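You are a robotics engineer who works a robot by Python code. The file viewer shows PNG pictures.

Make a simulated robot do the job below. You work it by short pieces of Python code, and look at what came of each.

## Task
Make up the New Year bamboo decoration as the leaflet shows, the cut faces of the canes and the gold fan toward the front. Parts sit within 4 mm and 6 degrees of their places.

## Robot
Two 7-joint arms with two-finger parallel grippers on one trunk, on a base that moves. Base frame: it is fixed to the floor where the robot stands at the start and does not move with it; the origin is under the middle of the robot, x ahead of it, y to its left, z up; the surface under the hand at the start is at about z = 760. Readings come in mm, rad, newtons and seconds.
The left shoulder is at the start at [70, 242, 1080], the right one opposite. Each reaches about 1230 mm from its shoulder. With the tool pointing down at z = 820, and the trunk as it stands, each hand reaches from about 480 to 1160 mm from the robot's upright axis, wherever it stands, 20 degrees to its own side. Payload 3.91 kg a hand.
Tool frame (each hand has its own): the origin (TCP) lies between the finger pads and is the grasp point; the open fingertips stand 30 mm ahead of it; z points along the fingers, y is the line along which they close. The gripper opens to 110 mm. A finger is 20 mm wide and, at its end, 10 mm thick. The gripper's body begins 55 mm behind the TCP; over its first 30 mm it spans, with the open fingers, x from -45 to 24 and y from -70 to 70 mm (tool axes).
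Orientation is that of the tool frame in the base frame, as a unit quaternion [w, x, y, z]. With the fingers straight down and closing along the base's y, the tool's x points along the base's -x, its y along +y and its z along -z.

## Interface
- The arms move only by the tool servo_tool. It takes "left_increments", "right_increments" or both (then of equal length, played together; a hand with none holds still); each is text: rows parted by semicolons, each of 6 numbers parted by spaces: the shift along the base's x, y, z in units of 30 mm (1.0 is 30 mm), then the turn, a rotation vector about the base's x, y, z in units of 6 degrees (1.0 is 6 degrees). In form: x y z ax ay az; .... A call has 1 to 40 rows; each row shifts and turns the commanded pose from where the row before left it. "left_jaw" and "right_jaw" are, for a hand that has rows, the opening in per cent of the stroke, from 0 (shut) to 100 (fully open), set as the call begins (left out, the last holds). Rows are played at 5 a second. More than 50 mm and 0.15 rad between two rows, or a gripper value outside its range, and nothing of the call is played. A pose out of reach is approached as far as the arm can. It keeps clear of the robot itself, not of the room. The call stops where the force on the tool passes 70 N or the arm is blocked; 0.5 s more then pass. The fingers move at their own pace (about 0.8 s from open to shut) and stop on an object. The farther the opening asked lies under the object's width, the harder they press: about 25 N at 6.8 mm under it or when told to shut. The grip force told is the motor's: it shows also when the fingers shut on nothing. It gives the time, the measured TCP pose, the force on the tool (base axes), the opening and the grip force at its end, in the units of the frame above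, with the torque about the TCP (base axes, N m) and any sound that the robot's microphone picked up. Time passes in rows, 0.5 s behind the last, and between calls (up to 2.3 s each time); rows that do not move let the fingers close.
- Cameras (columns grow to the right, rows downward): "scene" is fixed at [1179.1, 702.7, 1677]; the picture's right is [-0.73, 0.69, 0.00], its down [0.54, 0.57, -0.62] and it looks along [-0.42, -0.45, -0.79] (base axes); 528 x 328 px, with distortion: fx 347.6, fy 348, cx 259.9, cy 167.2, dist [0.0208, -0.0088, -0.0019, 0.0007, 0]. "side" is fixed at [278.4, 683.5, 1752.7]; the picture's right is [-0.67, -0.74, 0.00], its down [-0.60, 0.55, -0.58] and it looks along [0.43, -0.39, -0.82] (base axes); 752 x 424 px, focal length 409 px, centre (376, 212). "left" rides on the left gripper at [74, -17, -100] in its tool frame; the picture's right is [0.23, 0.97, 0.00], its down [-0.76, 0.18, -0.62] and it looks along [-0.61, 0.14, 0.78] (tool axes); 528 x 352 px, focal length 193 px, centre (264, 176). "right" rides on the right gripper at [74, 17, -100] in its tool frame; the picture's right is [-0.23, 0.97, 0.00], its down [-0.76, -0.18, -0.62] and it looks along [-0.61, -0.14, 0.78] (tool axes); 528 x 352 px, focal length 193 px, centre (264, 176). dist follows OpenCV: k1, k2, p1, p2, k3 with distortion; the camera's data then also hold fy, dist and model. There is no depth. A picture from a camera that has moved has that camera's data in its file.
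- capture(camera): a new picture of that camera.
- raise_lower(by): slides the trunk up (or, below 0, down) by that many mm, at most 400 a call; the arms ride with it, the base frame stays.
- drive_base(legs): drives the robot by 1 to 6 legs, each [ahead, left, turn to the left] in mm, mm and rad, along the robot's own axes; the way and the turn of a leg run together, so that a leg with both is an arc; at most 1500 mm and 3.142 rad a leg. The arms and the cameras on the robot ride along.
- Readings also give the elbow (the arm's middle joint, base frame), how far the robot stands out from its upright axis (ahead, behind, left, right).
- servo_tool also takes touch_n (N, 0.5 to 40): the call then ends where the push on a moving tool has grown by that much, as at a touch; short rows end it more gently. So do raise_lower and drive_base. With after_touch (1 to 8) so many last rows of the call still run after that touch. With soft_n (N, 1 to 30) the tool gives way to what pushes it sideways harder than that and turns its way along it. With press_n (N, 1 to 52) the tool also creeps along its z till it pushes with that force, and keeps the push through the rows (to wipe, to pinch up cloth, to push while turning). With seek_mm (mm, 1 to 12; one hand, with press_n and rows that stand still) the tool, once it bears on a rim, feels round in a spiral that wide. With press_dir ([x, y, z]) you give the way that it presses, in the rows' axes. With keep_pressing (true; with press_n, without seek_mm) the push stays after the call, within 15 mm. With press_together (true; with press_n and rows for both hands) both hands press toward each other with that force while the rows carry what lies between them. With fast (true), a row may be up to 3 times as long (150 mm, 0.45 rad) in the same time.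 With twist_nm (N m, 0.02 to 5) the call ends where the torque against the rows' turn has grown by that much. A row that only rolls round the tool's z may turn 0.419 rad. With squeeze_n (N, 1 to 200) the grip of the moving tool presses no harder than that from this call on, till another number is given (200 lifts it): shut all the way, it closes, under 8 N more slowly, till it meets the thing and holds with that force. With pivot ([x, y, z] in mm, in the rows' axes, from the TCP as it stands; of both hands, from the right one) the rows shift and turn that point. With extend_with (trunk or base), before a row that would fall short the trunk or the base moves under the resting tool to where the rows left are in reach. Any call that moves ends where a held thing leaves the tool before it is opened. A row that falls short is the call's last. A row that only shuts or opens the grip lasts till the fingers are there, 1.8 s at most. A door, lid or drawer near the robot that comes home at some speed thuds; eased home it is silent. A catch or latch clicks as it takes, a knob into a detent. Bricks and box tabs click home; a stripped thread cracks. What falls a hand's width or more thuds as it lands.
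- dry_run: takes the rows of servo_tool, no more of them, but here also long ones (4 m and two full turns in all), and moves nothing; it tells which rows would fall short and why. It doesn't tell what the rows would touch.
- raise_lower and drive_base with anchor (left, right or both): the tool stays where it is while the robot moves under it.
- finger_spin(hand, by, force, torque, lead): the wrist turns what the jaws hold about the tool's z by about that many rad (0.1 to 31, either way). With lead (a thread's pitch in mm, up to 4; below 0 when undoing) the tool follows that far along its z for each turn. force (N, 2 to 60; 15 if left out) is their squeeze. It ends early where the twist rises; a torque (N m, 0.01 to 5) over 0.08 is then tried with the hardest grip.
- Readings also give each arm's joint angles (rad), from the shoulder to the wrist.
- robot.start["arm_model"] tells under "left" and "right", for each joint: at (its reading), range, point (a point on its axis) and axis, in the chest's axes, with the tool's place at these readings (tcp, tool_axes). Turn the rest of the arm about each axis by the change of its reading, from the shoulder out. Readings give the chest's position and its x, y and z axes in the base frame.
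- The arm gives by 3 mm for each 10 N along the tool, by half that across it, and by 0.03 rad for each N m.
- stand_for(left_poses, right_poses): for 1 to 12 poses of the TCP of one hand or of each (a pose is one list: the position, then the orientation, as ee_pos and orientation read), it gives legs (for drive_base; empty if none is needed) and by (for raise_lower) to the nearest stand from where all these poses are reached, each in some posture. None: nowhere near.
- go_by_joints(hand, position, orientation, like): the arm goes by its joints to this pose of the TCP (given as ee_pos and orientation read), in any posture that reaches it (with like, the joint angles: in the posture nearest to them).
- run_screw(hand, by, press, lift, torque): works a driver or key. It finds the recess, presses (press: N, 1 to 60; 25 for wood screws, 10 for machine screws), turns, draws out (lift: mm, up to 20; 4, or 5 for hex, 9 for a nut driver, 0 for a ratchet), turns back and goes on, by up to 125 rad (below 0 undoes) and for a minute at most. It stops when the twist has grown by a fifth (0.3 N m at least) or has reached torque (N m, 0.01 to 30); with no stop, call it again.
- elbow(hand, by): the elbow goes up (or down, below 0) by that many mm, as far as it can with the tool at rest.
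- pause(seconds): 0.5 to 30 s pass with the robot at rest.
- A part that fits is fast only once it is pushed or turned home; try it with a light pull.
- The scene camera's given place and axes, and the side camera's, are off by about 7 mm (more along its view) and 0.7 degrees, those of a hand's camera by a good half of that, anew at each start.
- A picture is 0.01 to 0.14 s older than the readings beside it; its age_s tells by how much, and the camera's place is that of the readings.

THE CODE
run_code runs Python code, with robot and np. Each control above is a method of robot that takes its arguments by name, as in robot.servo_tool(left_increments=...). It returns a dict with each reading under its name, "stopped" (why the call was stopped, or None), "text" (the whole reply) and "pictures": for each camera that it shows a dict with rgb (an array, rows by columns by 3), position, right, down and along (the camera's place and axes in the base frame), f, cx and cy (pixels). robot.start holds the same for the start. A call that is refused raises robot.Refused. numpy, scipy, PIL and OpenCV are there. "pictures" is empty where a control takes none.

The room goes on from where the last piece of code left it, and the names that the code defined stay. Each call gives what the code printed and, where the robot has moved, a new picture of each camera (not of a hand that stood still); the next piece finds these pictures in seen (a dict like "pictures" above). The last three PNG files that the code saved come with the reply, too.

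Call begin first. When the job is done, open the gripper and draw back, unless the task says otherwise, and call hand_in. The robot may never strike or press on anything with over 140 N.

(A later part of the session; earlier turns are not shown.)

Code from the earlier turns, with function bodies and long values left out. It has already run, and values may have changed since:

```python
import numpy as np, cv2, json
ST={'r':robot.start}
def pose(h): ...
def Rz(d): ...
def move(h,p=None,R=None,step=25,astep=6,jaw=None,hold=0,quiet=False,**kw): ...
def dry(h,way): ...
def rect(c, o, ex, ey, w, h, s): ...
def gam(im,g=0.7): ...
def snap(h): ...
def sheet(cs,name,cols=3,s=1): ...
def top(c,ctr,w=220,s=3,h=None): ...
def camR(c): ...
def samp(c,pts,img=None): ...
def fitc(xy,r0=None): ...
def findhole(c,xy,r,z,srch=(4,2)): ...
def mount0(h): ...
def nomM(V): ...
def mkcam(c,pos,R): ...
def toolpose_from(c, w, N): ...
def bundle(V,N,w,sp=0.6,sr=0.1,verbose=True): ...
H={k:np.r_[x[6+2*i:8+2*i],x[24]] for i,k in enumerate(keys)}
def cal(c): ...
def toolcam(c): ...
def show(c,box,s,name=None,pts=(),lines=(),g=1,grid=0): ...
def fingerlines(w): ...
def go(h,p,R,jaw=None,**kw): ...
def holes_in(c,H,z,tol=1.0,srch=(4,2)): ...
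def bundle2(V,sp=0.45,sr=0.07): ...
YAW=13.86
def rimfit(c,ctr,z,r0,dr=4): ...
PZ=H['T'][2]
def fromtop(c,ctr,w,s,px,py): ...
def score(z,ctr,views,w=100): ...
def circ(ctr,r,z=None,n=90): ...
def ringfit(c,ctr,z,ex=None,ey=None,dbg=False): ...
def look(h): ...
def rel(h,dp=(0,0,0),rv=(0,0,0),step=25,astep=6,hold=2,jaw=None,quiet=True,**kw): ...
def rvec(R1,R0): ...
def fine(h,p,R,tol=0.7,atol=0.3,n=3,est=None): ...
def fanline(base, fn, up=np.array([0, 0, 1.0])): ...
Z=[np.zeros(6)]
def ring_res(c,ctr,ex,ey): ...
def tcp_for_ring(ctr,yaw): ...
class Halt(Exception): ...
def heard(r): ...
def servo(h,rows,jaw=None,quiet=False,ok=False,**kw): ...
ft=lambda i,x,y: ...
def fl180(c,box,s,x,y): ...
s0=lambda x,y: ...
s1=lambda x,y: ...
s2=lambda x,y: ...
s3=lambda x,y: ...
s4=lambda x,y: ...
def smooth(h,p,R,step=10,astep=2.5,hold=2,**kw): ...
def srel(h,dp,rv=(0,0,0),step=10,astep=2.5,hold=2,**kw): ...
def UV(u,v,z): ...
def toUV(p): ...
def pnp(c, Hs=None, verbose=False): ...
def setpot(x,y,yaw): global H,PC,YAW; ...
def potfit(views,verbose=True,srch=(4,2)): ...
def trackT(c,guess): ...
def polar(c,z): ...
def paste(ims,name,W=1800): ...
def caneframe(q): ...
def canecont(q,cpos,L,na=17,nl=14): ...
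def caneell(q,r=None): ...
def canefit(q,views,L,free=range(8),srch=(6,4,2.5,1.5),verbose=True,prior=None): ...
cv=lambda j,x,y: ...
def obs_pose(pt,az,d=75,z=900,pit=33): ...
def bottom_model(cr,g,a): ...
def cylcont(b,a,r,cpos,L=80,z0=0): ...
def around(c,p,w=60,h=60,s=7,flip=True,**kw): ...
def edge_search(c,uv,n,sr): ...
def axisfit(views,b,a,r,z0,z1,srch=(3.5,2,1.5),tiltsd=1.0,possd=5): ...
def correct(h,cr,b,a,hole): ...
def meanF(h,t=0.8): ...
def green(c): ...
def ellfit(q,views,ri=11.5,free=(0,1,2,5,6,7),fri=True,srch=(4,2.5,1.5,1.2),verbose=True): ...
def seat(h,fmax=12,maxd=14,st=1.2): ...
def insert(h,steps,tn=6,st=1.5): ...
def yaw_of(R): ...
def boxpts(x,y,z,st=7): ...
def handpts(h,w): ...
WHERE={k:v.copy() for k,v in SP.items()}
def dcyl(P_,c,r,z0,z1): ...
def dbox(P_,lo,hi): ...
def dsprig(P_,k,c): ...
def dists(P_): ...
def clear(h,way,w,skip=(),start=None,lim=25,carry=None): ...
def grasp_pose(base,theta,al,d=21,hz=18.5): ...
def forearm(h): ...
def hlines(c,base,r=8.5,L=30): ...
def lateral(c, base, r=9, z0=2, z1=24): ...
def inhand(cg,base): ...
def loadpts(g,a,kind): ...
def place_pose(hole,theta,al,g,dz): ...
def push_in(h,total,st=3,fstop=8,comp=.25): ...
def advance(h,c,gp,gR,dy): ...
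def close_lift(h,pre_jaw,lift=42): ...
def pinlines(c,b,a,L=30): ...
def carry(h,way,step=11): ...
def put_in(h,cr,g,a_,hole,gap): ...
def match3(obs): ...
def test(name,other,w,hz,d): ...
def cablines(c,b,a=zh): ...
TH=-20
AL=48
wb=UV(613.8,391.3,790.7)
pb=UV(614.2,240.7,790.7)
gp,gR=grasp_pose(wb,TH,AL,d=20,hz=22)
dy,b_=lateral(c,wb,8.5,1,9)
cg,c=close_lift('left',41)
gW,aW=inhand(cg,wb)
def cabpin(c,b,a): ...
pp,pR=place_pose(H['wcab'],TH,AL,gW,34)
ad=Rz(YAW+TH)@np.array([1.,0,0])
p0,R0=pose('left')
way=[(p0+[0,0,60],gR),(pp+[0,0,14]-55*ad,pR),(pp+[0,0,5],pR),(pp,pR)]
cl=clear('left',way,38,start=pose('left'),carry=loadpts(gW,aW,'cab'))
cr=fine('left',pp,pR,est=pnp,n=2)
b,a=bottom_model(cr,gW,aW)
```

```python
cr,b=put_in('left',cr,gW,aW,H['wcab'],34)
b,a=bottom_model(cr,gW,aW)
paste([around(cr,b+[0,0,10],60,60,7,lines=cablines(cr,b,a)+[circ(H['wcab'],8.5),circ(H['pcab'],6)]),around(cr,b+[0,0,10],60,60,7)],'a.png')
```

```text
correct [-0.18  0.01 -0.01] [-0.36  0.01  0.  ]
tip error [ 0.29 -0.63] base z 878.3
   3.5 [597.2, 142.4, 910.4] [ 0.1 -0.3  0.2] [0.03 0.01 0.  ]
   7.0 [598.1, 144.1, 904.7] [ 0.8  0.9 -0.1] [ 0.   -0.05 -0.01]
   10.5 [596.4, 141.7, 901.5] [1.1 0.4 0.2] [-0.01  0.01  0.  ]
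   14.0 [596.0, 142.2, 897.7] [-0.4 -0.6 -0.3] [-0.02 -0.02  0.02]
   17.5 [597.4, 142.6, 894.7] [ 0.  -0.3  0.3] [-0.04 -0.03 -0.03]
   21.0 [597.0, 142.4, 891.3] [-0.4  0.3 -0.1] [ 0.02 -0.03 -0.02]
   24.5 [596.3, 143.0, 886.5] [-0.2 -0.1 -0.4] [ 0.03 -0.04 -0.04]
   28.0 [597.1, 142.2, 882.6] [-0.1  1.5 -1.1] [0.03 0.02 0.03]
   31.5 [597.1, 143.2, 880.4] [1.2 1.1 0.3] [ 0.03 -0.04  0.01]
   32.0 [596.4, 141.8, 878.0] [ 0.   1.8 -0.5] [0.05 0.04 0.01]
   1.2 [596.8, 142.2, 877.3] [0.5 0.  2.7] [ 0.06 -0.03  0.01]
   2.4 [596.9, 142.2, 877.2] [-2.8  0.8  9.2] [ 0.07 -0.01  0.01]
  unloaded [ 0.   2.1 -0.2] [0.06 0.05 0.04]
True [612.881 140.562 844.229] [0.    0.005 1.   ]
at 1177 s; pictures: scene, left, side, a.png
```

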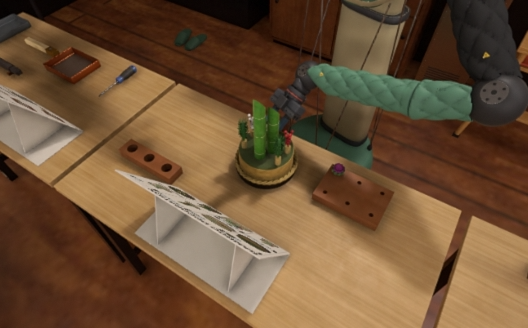

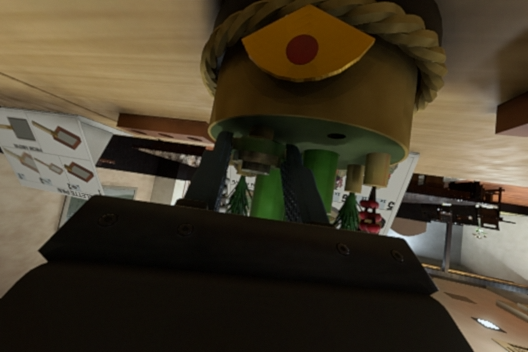

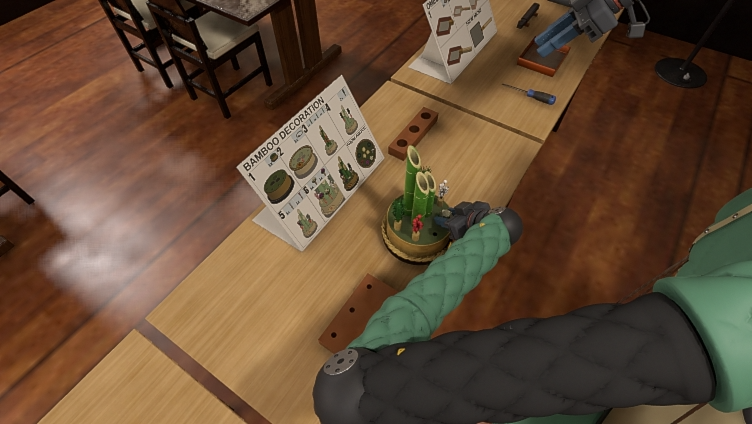

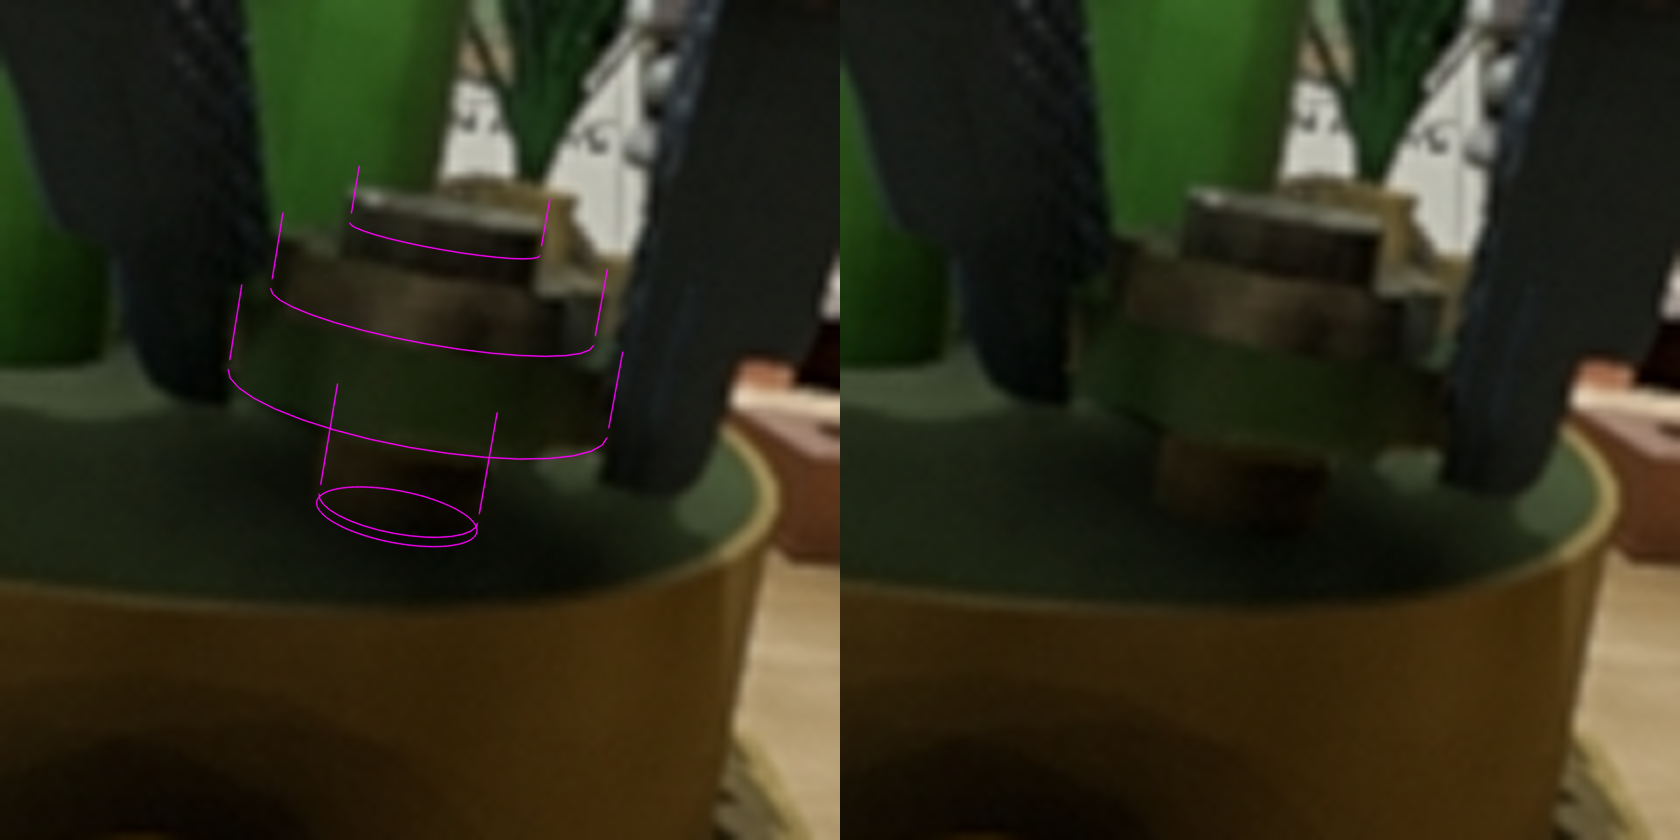

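```python
servo('left',Z*3,jaw=44);print(meanF('left'))
r=rel('left',-55*pR[:,2],step=5,touch_n=4);print(r['stopped'])
WHERE['wcab']=H['wcab'].copy()
c=pnp(look('left'))
paste([around(c,H['wcab']+[0,0,20],80,60,5,lines=cablines(c,H['wcab'])),around(c,H['berry']+[0,0,50],80,60,5,lines=hlines(c,H['berry'],15,95))],'a.png')
def dsprig(P_,k,c):
    z=c[2]
    if 'pine' in k: return np.minimum(dcyl(P_,c,9,z,z+30),dcyl(P_,c,22,z+42,z+125))
    if 'cab' in k: return np.minimum(dcyl(P_,c,20.5,z+11,z+22),dcyl(P_,c,17.5,z+22,z+35))
    return np.minimum(dcyl(P_,c,9,z,z+30),dcyl(P_,c,17,z+36,z+100))
W0=dict(WHERE);WHERE['pcab']=None
for al,hz,d in ((48,22,20),(48,26,22),(55,25,22),(60,25,22)):
    for th in (-50,-45,-40,-35,-30):
        p,R=grasp_pose(H['pcab'],th,al,d=d,hz=hz)
        print(al,hz,d,th,list(clear('left',[(p+[0,0,34],R),(p,R)],38,lim=12).items()),list(clear('left',[(p,R),(p-50*R[:,2],R)],43,lim=8).items()))
WHERE.update(W0)
```

```text
left t=1178.2 pos [596.8 141.6 878.7] F [0.1, -0.1, 0.2] T [0.0, -0.01, 0.0] w 47.9 g 0.1 stop: None
(array([ 0.8,  0.4, -0.3]), array([0.02, 0.01, 0.02]))
None
48 22 20 -50 [(('finger', 'berry'), 2.9), (('finger', 'wcab'), 5.8), (('body', 'berry'), 5.8), (('finger', 'pot'), 7.9), (('finger', 'caneM'), 10.8)] [(('finger', 'berry'), 0.4), (('finger', 'wcab'), 5.4), (('body', 'berry'), 5.8), (('finger', 'pot'), 7.9)]
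48 22 20 -45 [(('finger', 'wcab'), 3.6), (('finger', 'berry'), 3.7), (('finger', 'pot'), 7.9), (('body', 'berry'), 8.2)] [(('finger', 'berry'), 1.3), (('finger', 'wcab'), 3.0), (('finger', 'pot'), 7.9)]
48 22 20 -40 [(('finger', 'wcab'), 1.9), (('finger', 'berry'), 5.1), (('finger', 'pot'), 7.9)] [(('finger', 'wcab'), 1.0), (('finger', 'berry'), 2.8), (('finger', 'pot'), 7.9)]
48 22 20 -35 [(('finger', 'wcab'), 0.8), (('finger', 'berry'), 7.0), (('finger', 'pot'), 7.9)] [(('finger', 'wcab'), 0.7), (('finger', 'berry'), 5.0), (('finger', 'pot'), 7.9)]
48 22 20 -30 [(('finger', 'wcab'), 0.7), (('finger', 'berry'), 6.7), (('finger', 'pot'), 7.9)] [(('finger', 'wcab'), -0.5), (('finger', 'berry'), 6.6), (('finger', 'pot'), 7.9)]
48 26 22 -50 [(('finger', 'berry'), 2.9), (('finger', 'wcab'), 9.4), (('body', 'berry'), 9.5)] [(('finger', 'berry'), 0.4)]
48 26 22 -45 [(('finger', 'berry'), 4.0), (('finger', 'wcab'), 7.9)] [(('finger', 'berry'), 1.6), (('finger', 'wcab'), 7.3)]
48 26 22 -40 [(('finger', 'berry'), 5.7), (('finger', 'wcab'), 6.1)] [(('finger', 'berry'), 3.5), (('finger', 'wcab'), 5.0)]
48 26 22 -35 [(('finger', 'wcab'), 4.5), (('finger', 'berry'), 7.5)] [(('finger', 'wcab'), 3.1), (('finger', 'berry'), 5.2)]
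48 26 22 -30 [(('finger', 'wcab'), 3.5), (('finger', 'berry'), 6.8)] [(('finger', 'wcab'), 1.6), (('finger', 'berry'), 5.2)]
55 25 22 -50 [(('finger', 'berry'), 3.1), (('finger', 'wcab'), 10.0)] [(('finger', 'berry'), 0.7)]
55 25 22 -45 [(('finger', 'berry'), 4.8), (('finger', 'wcab'), 8.2)] [(('finger', 'berry'), 2.5), (('finger', 'wcab'), 7.7)]
55 25 22 -40 [(('finger', 'wcab'), 6.4), (('finger', 'berry'), 6.9)] [(('finger', 'berry'), 4.9), (('finger', 'wcab'), 5.3)]
55 25 22 -35 [(('finger', 'wcab'), 4.8), (('finger', 'berry'), 7.5)] [(('finger', 'wcab'), 3.4), (('finger', 'berry'), 5.4)]
55 25 22 -30 [(('finger', 'wcab'), 3.7), (('finger', 'berry'), 6.8)] [(('finger', 'wcab'), 1.9), (('finger', 'berry'), 5.7)]
60 25 22 -50 [(('finger', 'berry'), 3.5), (('finger', 'wcab'), 10.7)] [(('finger', 'berry'), 1.1)]
60 25 22 -45 [(('finger', 'berry'), 5.5), (('finger', 'wcab'), 8.6)] [(('finger', 'berry'), 3.2)]
60 25 22 -40 [(('finger', 'wcab'), 6.7), (('finger', 'berry'), 7.9)] [(('finger', 'berry'), 5.4), (('finger', 'wcab'), 5.7)]
60 25 22 -35 [(('finger', 'wcab'), 5.1), (('finger', 'berry'), 7.5)] [(('finger', 'wcab'), 3.7), (('finger', 'berry'), 5.4)]
60 25 22 -30 [(('finger', 'wcab'), 3.9), (('finger', 'berry'), 6.7)] [(('finger', 'wcab'), 2.1), (('finger', 'berry'), 5.7)]
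at 1182 s; pictures: scene, left, side, a.png
```

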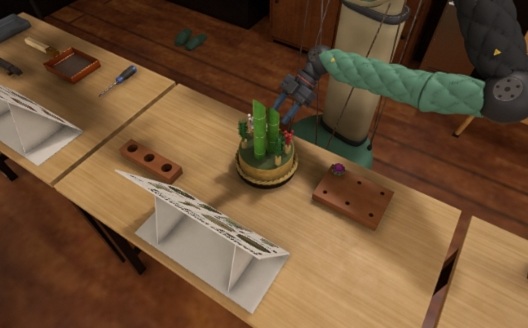

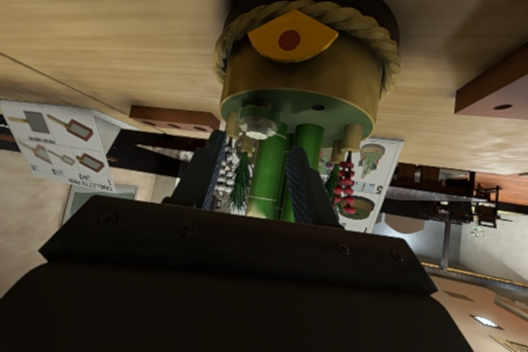

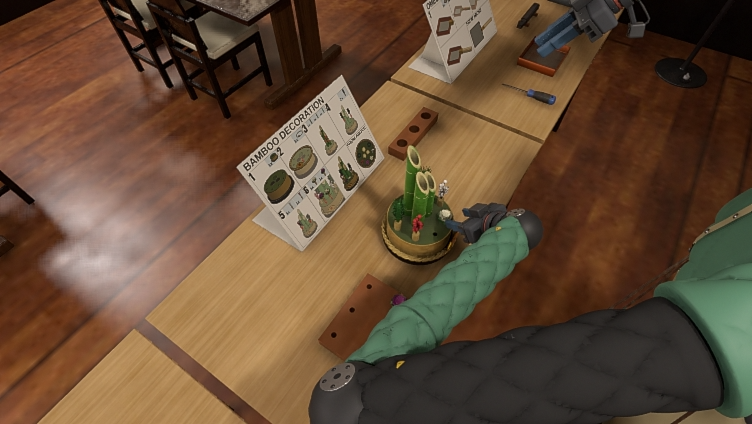

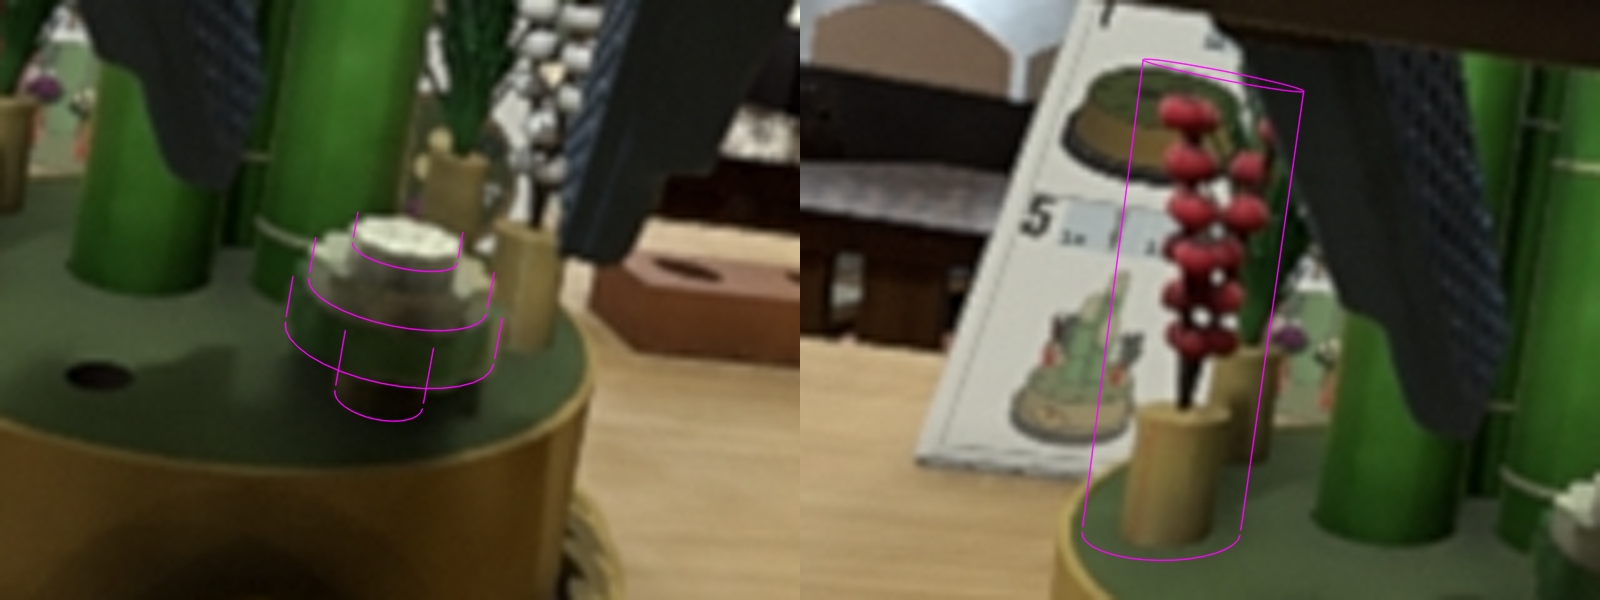

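```python
TH=-42;AL=55
gp,gR=grasp_pose(pb,TH,AL,d=21,hz=24)
p0,R0=pose('left')
way=[(p0+[-25,0,25],R0),(gp-45*gR[:,2]+[0,0,85],gR),(gp-45*gR[:,2],gR)]
print(clear('left',way,56,start=pose('left')), clear('left',[way[-1],(gp,gR)],56))
pp,pR=place_pose(H['pcab'],TH,AL,gR.T@(pb-gp),34); ad=Rz(YAW+TH)@np.array([1.,0,0])
dry('left',way+[(gp,gR),(gp+[0,0,110],gR),(pp-55*ad+[0,0,14],pR),(pp,pR),(pp-[0,0,34],pR),(pp-[0,0,34]-55*pR[:,2],pR)])
```

```text
{} {('finger', 'pcab'): 7.5, ('finger', 'rack'): 11.7}
every row is in reach
at 1182 s; pictures: scene, side
```

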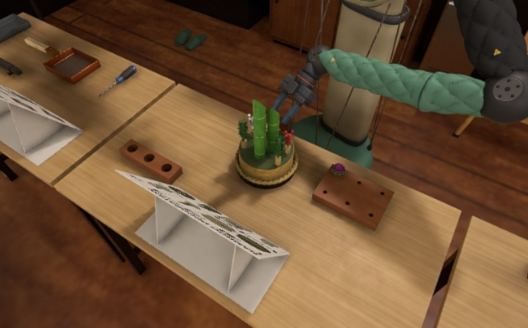

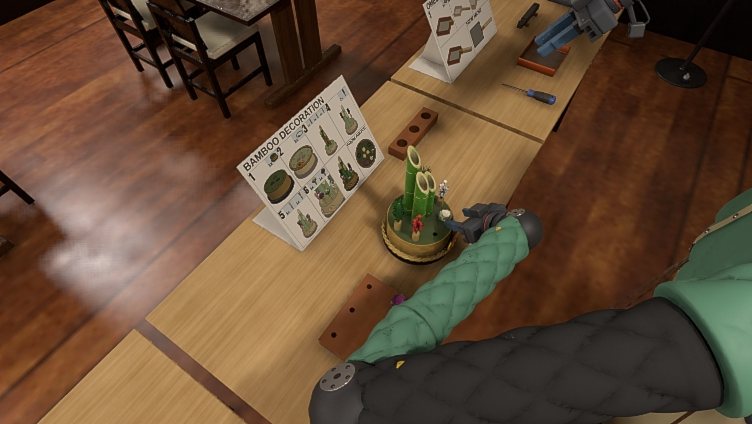

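```python
for p,R in way[:2]: smooth('left',p,R,step=14,hold=1)
move('left',gp-45*gR[:,2],gR,jaw=50,step=8,hold=3,quiet=True)
c=fine('left',gp-45*gR[:,2],gR,n=2);print(ST['r']['left_joint angles'],forearm('left'))
dy,b_=lateral(c,pb,8.5,1,7);print(dy,b_)
assert abs(dy)<3
advance('left',c,gp,gR,dy)
c=look('left');dy,b_=lateral(c,pb,8.5,1,9);print(dy,b_,c['p']-gp,rvec(gR,c['R']))
paste([around(c,pb+[0,0,18],60,60,7,lines=cablines(c,pb)),around(c,pb+[0,0,18],60,60,7)],'a.png')
```

```text
fine left at [491.5 405.8 853.1] err [-0.41  0.35 -0.57] [-0.18  0.04 -0.19] it 2
[0.906, 1.45, -1.909, 2.169, -0.833, -0.449, 1.958] {}
axisfit [ 0.07 -0.26  0.01  0.03  8.4 ] [28] 0.1
-0.39950231138310355 [538.82 380.43 790.7 ]
axisfit [-0.38  0.43  0.    0.01  8.75] [27] 0.1
1.376570909314368 [538.369 381.124 790.7  ] [-2.108 -0.053 -1.104] [-0.032 -0.046  0.42 ]
at 1199 s; pictures: scene, left, side, a.png
```

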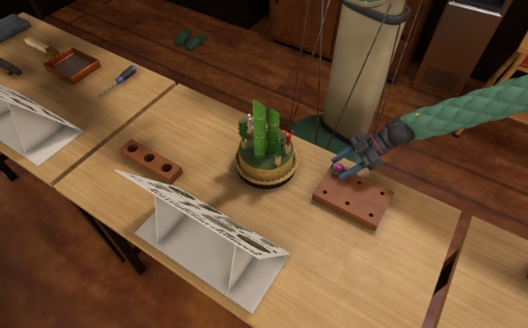

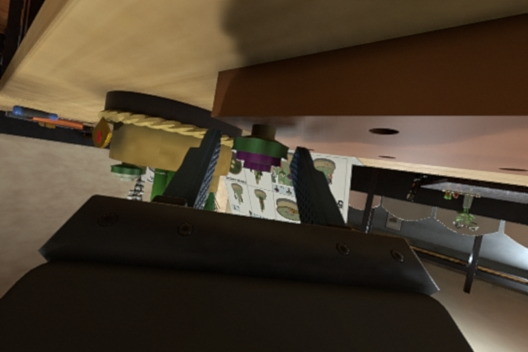

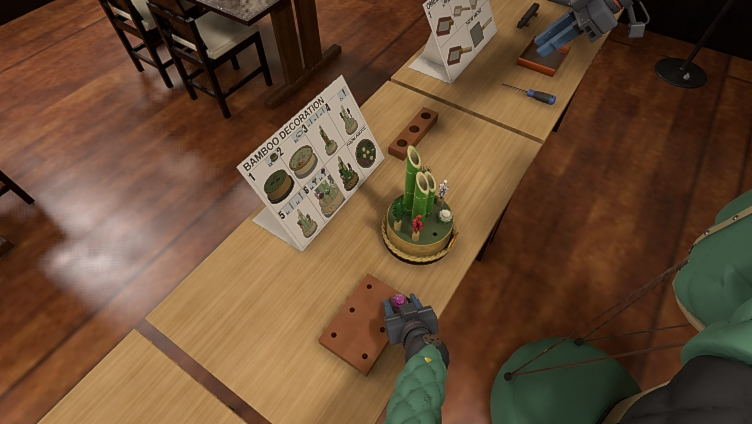

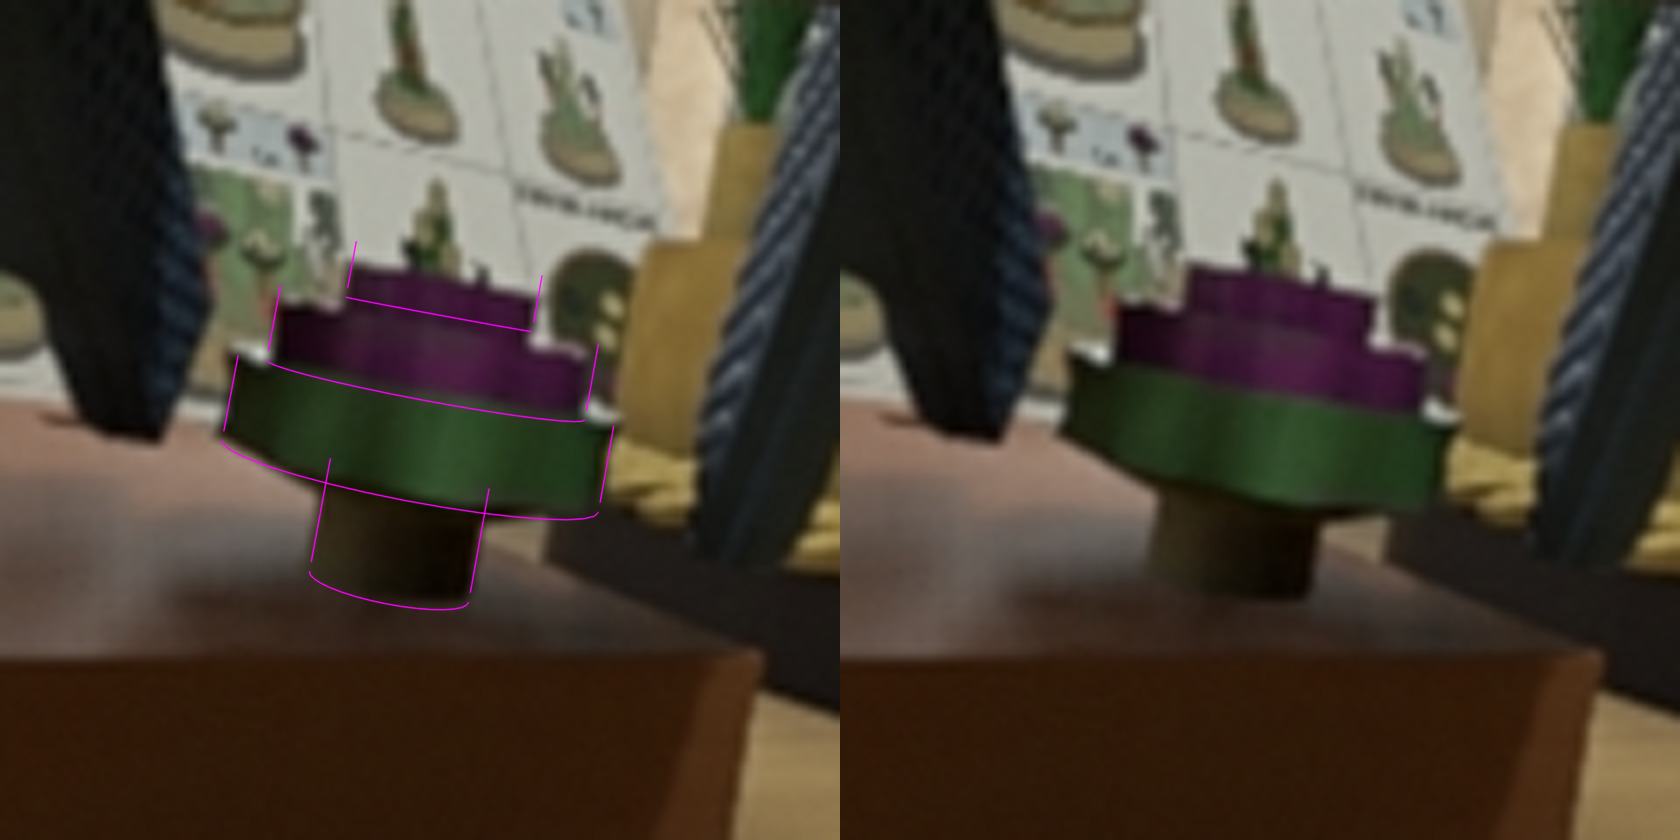

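```python
fw=Rz(YAW+TH)@np.array([1.,0,0])
rel('left',gR[:,1]*dy*.9+fw*1.0+[0,0,1.5],rvec(gR,c['R'])*.6,hold=3)
c=look('left');dy,b_=lateral(c,pb,8.5,1,9);print(dy,b_,c['p']-gp,rvec(gR,c['R']))
if abs(dy)>.6: rel('left',gR[:,1]*dy*.8,hold=3)
cg,c=close_lift('left',42)
gP,aP=inhand(cg,pb);print(gP,aP)
b,a=bottom_model(c,gP,aP)
paste([around(cg,pb+[0,0,10],60,60,7,lines=cablines(cg,pb)),around(c,b,60,60,7,lines=cabpin(c,b,a)+[circ(pb,6)])],'a.png')
```

```text
axisfit [-0.41  0.23  0.    0.01  8.72] [26] 0.09
-0.4054769786618851 [538.341 380.923 790.7  ] [-0.047  0.549 -0.633] [ 0.224  0.087 -0.006]
left t=1201.5 pos [524.4 389.  826.6] F [-0.2, -0.4, -0.2] T [-0.02, -0.02, 0.01] w 46.0 g 0.0 stop: None
left t=1202.6 pos [524.  389.2 826.4] F [0.3, -0.7, 0.4] T [-0.03, 0.01, -0.01] w 37.4 g 24.8 stop: None
(array([-0.4, -0.6, -0.6]), array([-0.01,  0.03,  0.02]))
left t=1207.2 pos [523.  390.2 867.7] F [0.0, 0.9, -0.4] T [0.01, 0.02, 0.02] w 37.4 g 24.5 stop: None
[19.151  0.    34.823] [-0.821 -0.004 -0.571]
at 1208 s; pictures: scene, left, side, a.png
```

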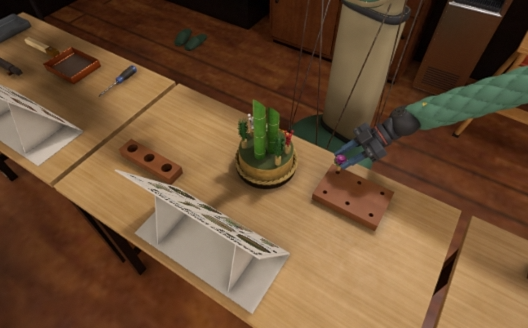

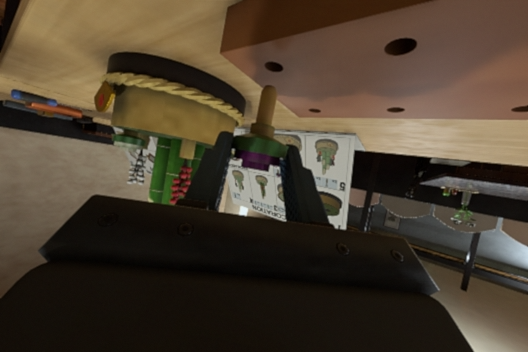

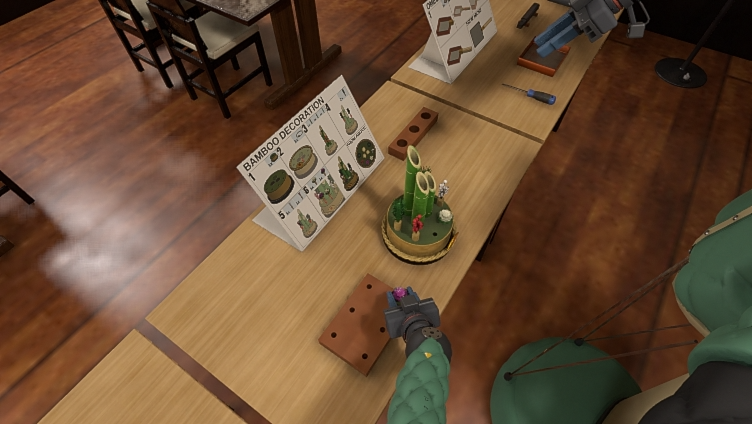

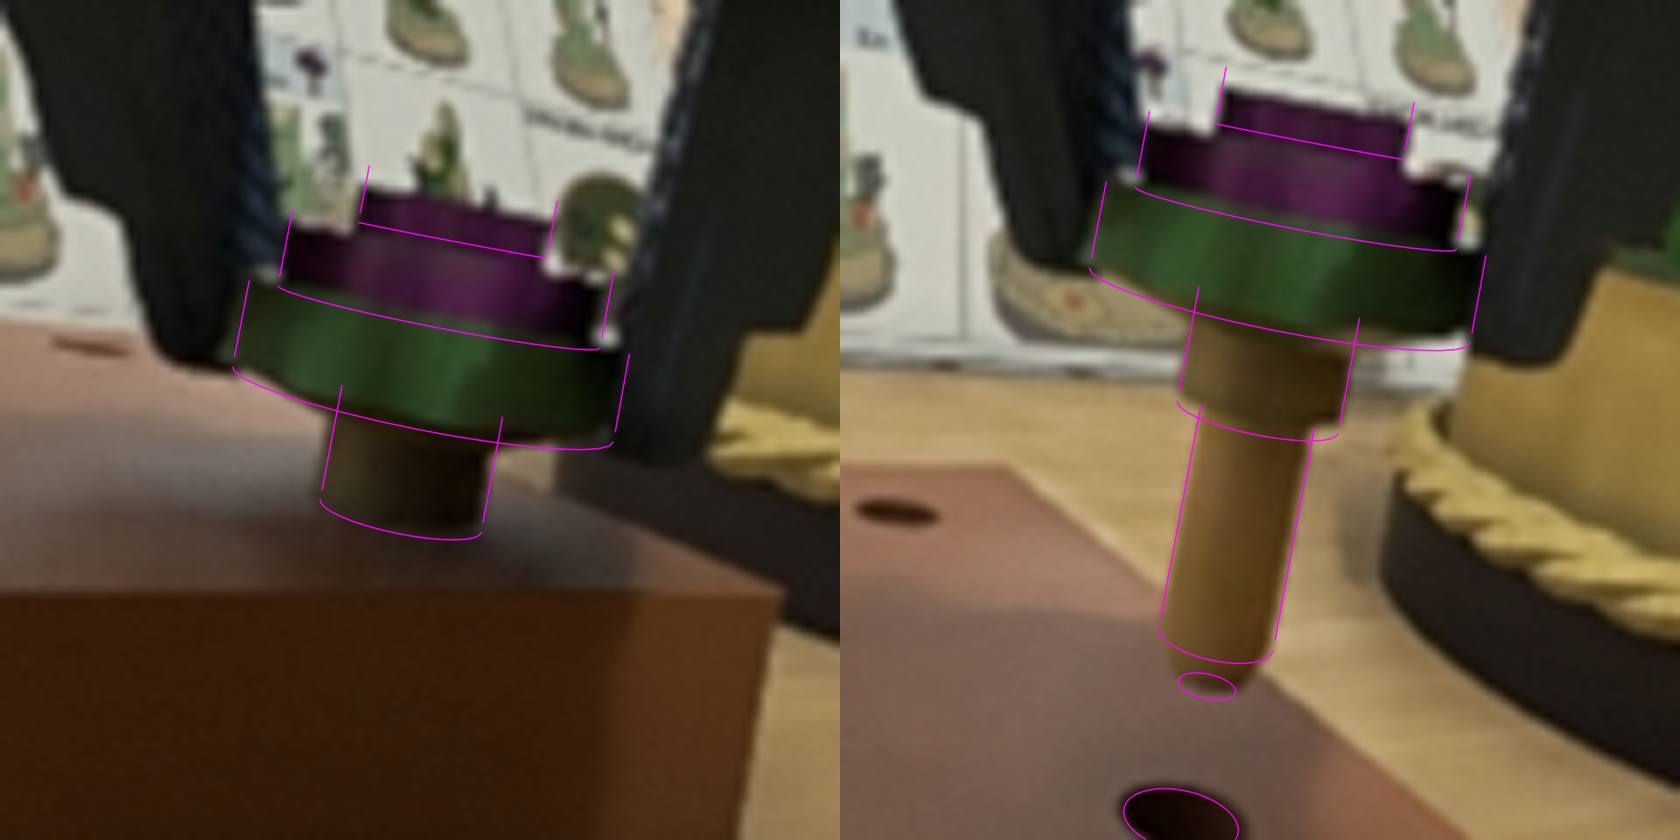

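```python
gP=gP+aP*1.0
WHERE['pcab']=None
pp,pR=place_pose(H['pcab'],TH,AL,gP,34); ad=Rz(YAW+TH)@np.array([1.,0,0])
p0,R0=pose('left')
way=[(p0+[-15,0,60],gR),(pp+[0,0,14]-70*ad,pR),(pp+[0,0,6]-25*ad,pR)]
cl=clear('left',way+[(pp+[0,0,4],pR),(pp,pR)],37.5,start=pose('left'),carry=loadpts(gP,aP,'cab'));print(cl)
print(clear('left',[(pp,pR),(pp-[0,0,34],pR)],37.5),clear('left',[(pp-[0,0,34],pR),(pp-[0,0,34]-55*pR[:,2],pR)],43))
dry('left',way+[(pp,pR)])
assert min(cl.values())>4
carry('left',way)
cr=fine('left',way[-1][0],pR,est=pnp,n=1)
r=rel('left',pp+[0,0,3]-cr['p'],step=4,touch_n=3);print(r['stopped'])
cr=fine('left',pp,pR,est=pnp,n=2)
b,a=bottom_model(cr,gP,aP);print(b,a,H['pcab'])
paste([around(cr,b,85,60,5,lines=cabpin(cr,b,a)+[circ(H['pcab'],6)]+cablines(cr,H['wcab'])),around(cr,b,85,60,5)],'a.png')
```

```text
{('finger', 'berry'): 6.0, ('load', 'pot'): 8.0, ('load', 'berry'): 15.0, ('load', 'wcab'): 15.4, ('finger', 'caneM'): 15.5, ('load', 'rack'): 17.4, ('load', 'caneM'): 17.6, ('finger', 'wcab'): 19.2}
{('finger', 'wcab'): 5.2, ('finger', 'berry'): 6.0, ('finger', 'pot'): 9.3, ('finger', 'caneM'): 15.5, ('body', 'berry'): 20.1} {('finger', 'berry'): 3.6, ('finger', 'wcab'): 4.6, ('finger', 'pot'): 9.3, ('finger', 'caneM'): 15.1, ('body', 'berry'): 20.1}
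every row is in reach
[508.7, 388.2, 927.8] 37.4 [0.99, 1.515, -1.855, 2.285, -0.503, -0.41, 1.677] {}
[521.7, 233.7, 926.0] 37.4 [1.045, 1.216, -1.922, 2.363, -0.316, -0.775, 1.536] {}
[560.8, 210.8, 921.6] 37.4 [1.068, 1.134, -1.901, 2.299, -0.255, -0.784, 1.525] {}
fine left at [561.8 210.6 918.4] err [-0.5   0.67  0.1 ] [0.21 0.21 0.02] it 1
None
fine left at [585.3 198.7 912.2] err [-1.99  0.8   0.29] [-0.12 -0.11  0.11] it 2
[600.713 190.44  877.507] [ 0.002 -0.007  1.   ] [598.804 191.194 843.84 ]
at 1223 s; pictures: scene, left, side, a.png
```

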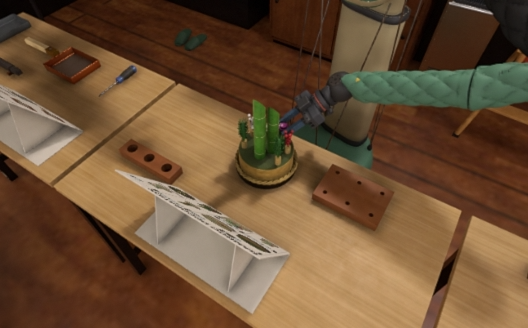

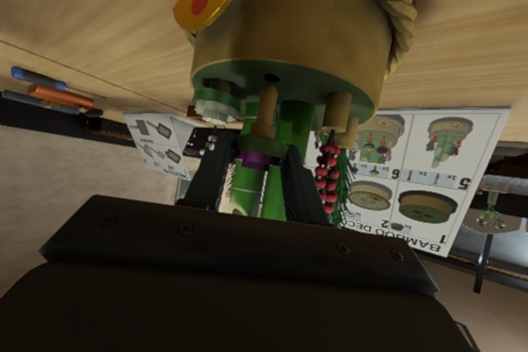

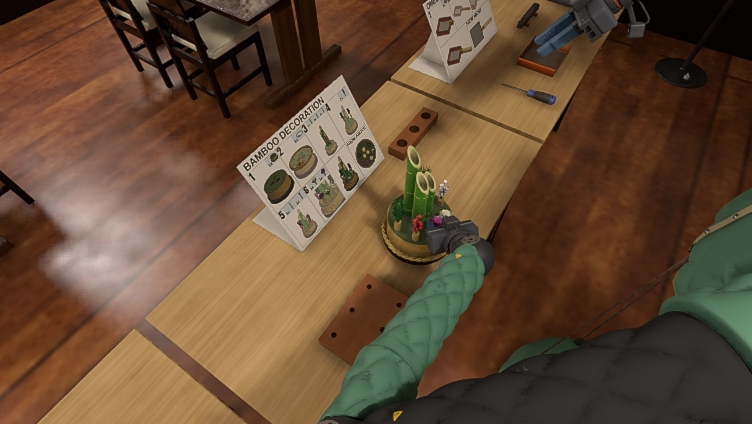

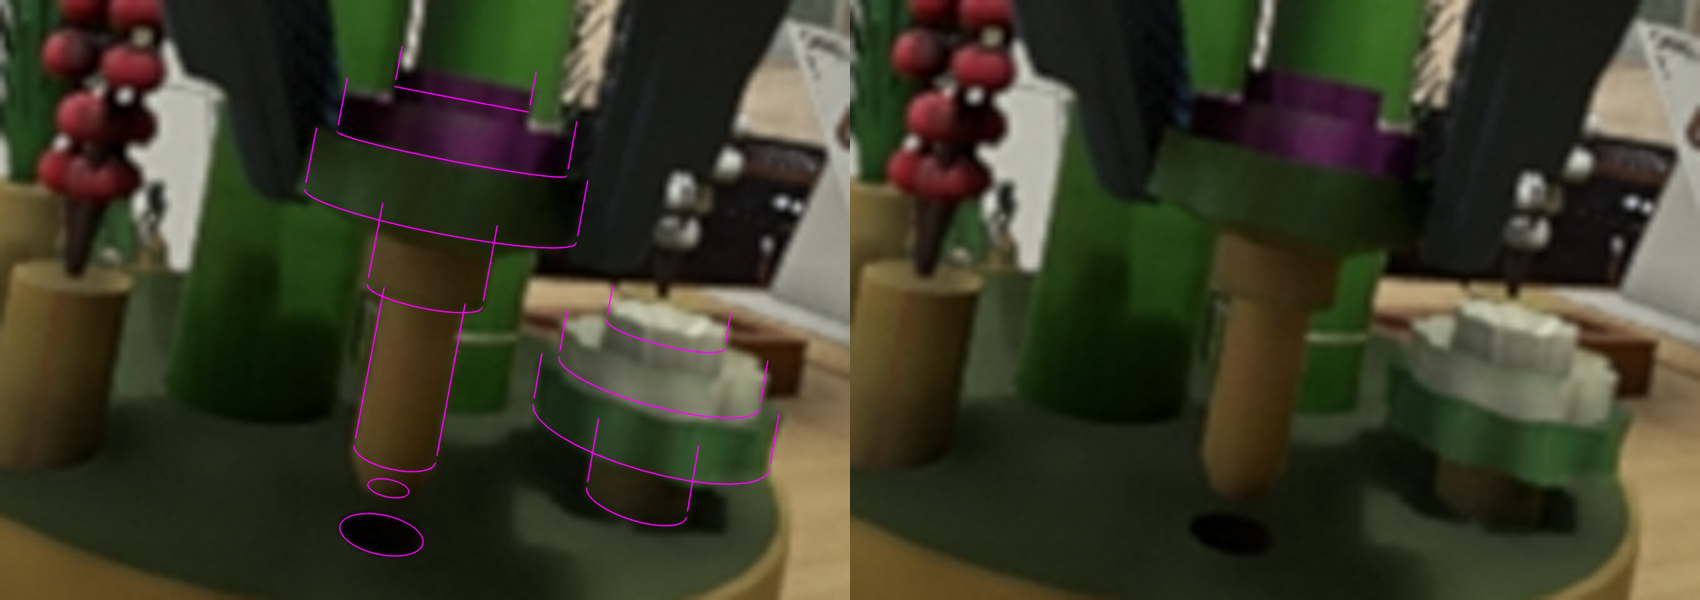

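```python
E=[]
for i in range(4):
    rel('left',(0,0,0.3*(-1)**i),hold=2)
    c0=look('left');c=pnp(c0);b,a=bottom_model(c,gP,aP);tip=b-26*a;E.append(np.r_[H['pcab'][:2]-tip[:2],b[2]]);print(c0['p'].round(1),c['p'].round(1),E[-1].round(2),a.round(3))
print(np.mean(E,0))
```

```text
[585.7 198.5 913.5] [585.3 198.6 912.2] [ -1.85   0.62 877.52] [ 0.002 -0.007  1.   ]
[585.7 198.6 913.5] [585.3 198.7 912.2] [ -1.84   0.54 877.5 ] [ 0.002 -0.008  1.   ]
[585.7 198.6 913.5] [585.3 198.7 912.2] [ -1.86   0.55 877.49] [ 0.002 -0.007  1.   ]
[585.7 198.6 913.5] [585.3 198.7 912.2] [ -1.86   0.55 877.47] [ 0.002 -0.007  1.   ]
[ -1.851   0.562 877.496]
at 1227 s; pictures: scene, side
```

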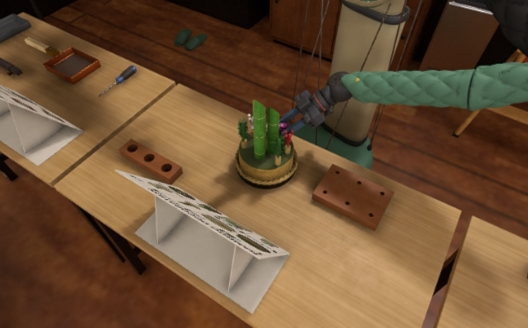

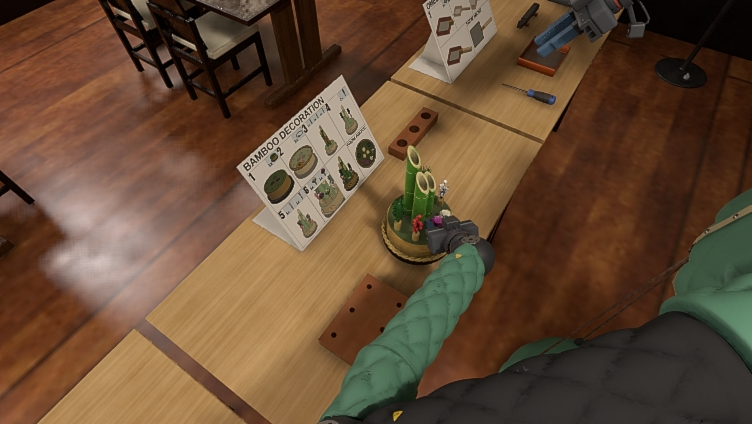

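```python
rel('left',(-1.0,0.3,0),(-0.3,-0.1,0),hold=2)
E=[]
for i in range(4):
    rel('left',(0,0,3*(-1)**i),hold=3)
    c0=look('left');c=pnp(c0);b,a=bottom_model(c,gP,aP);tip=b-26*a;E.append(np.r_[H['pcab'][:2]-tip[:2],b[2]]);print(c0['p'].round(1),c['p'].round(1),E[-1].round(2),a.round(3))
print(np.mean(E,0))
```

```text
[582.5 199.7 915.9] [582.5 200.  915.8] [  0.69  -0.43 881.18] [-0.002 -0.002  1.   ]
[582.6 199.2 913.5] [582.5 199.5 912.8] [  0.7    0.09 878.19] [-0.003 -0.001  1.   ]
[583.  199.1 915.9] [583.  199.6 915.3] [  0.18   0.05 880.76] [-0.003 -0.001  1.   ]
[584.  199.1 912.8] [583.6 198.9 911.9] [ -0.4    0.61 877.26] [-0.002 -0.002  1.   ]
[  0.292   0.081 879.349]
at 1234 s; pictures: scene, side
```

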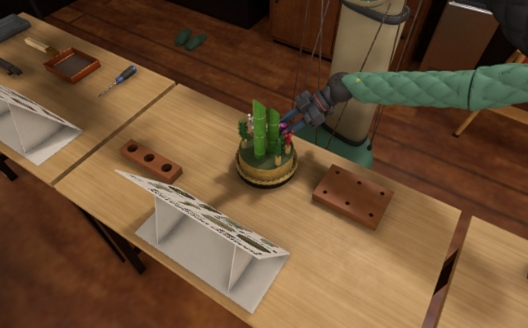

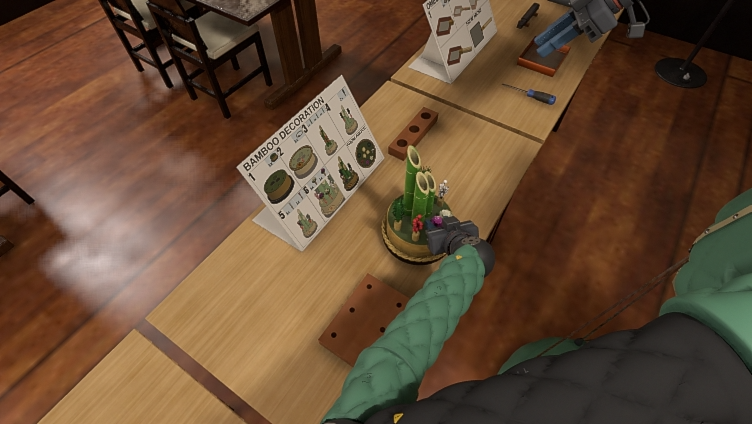

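```python
ok=push_in('left',877.7-PZ-2.5,st=3.5)
if ok: seat('left',8,maxd=8)
cr=pnp(look('left'));b,a=bottom_model(cr,gP,aP);print(ok,b,a)
paste([around(cr,b+[0,0,15],85,60,5,lines=cablines(cr,b,a)+[circ(H['pcab'],8.5)]+cablines(cr,H['wcab'])),around(cr,b+[0,0,15],85,60,5)],'a.png')
```

```text
3.5 [584.1, 200.2, 909.1] [-0.3  0.4  0.1] [ 0.06  0.01 -0.03]
   7.0 [583.8, 199.7, 906.1] [0.1 0.4 0. ] [-0.01 -0.05  0.  ]
   10.5 [584.2, 199.0, 901.9] [ 0.8 -1.6 -0.2] [-0.07 -0.03 -0.01]
   14.0 [584.8, 200.9, 899.0] [ 0.1 -0.6  0.4] [-0.02  0.01 -0.01]
   17.5 [584.7, 199.4, 894.2] [1.  1.  0.1] [ 0.03 -0.09 -0.01]
   21.0 [583.8, 200.7, 891.5] [2.1 1.  0.3] [-0.02 -0.16  0.01]
   24.5 [584.9, 199.4, 886.5] [ 1.3 -2.1  0.2] [-0.14 -0.08 -0.04]
   28.0 [584.9, 199.6, 883.2] [-0.8  0.7 -0.1] [-0.05  0.02  0.  ]
   31.4 [585.4, 199.6, 881.4] [-0.1  0.6  0. ] [0.01 0.   0.05]
   1.2 [584.5, 199.4, 879.0] [-0.2  0.3 -0.5] [ 0.04 -0.03 -0.01]
   2.4 [584.3, 199.2, 878.7] [1.7 2.4 0.4] [ 0.04 -0.03  0.07]
   3.6 [585.0, 199.5, 878.7] [ 0.7 -0.4  4. ] [-0.07 -0.07  0.05]
   4.8 [585.0, 199.4, 878.7] [-0.4  1.   7.7] [ 0.02 -0.02 -0.02]
   6.0 [584.9, 199.5, 878.6] [ 0.8 -0.3 12. ] [-0.05 -0.14  0.05]
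  unloaded [ 0.8 -0.8  3.2] [-0.01 -0.03 -0.02]
True [599.923 191.085 844.62 ] [-0.005  0.001  1.   ]
at 1260 s; pictures: scene, left, side, a.png
```

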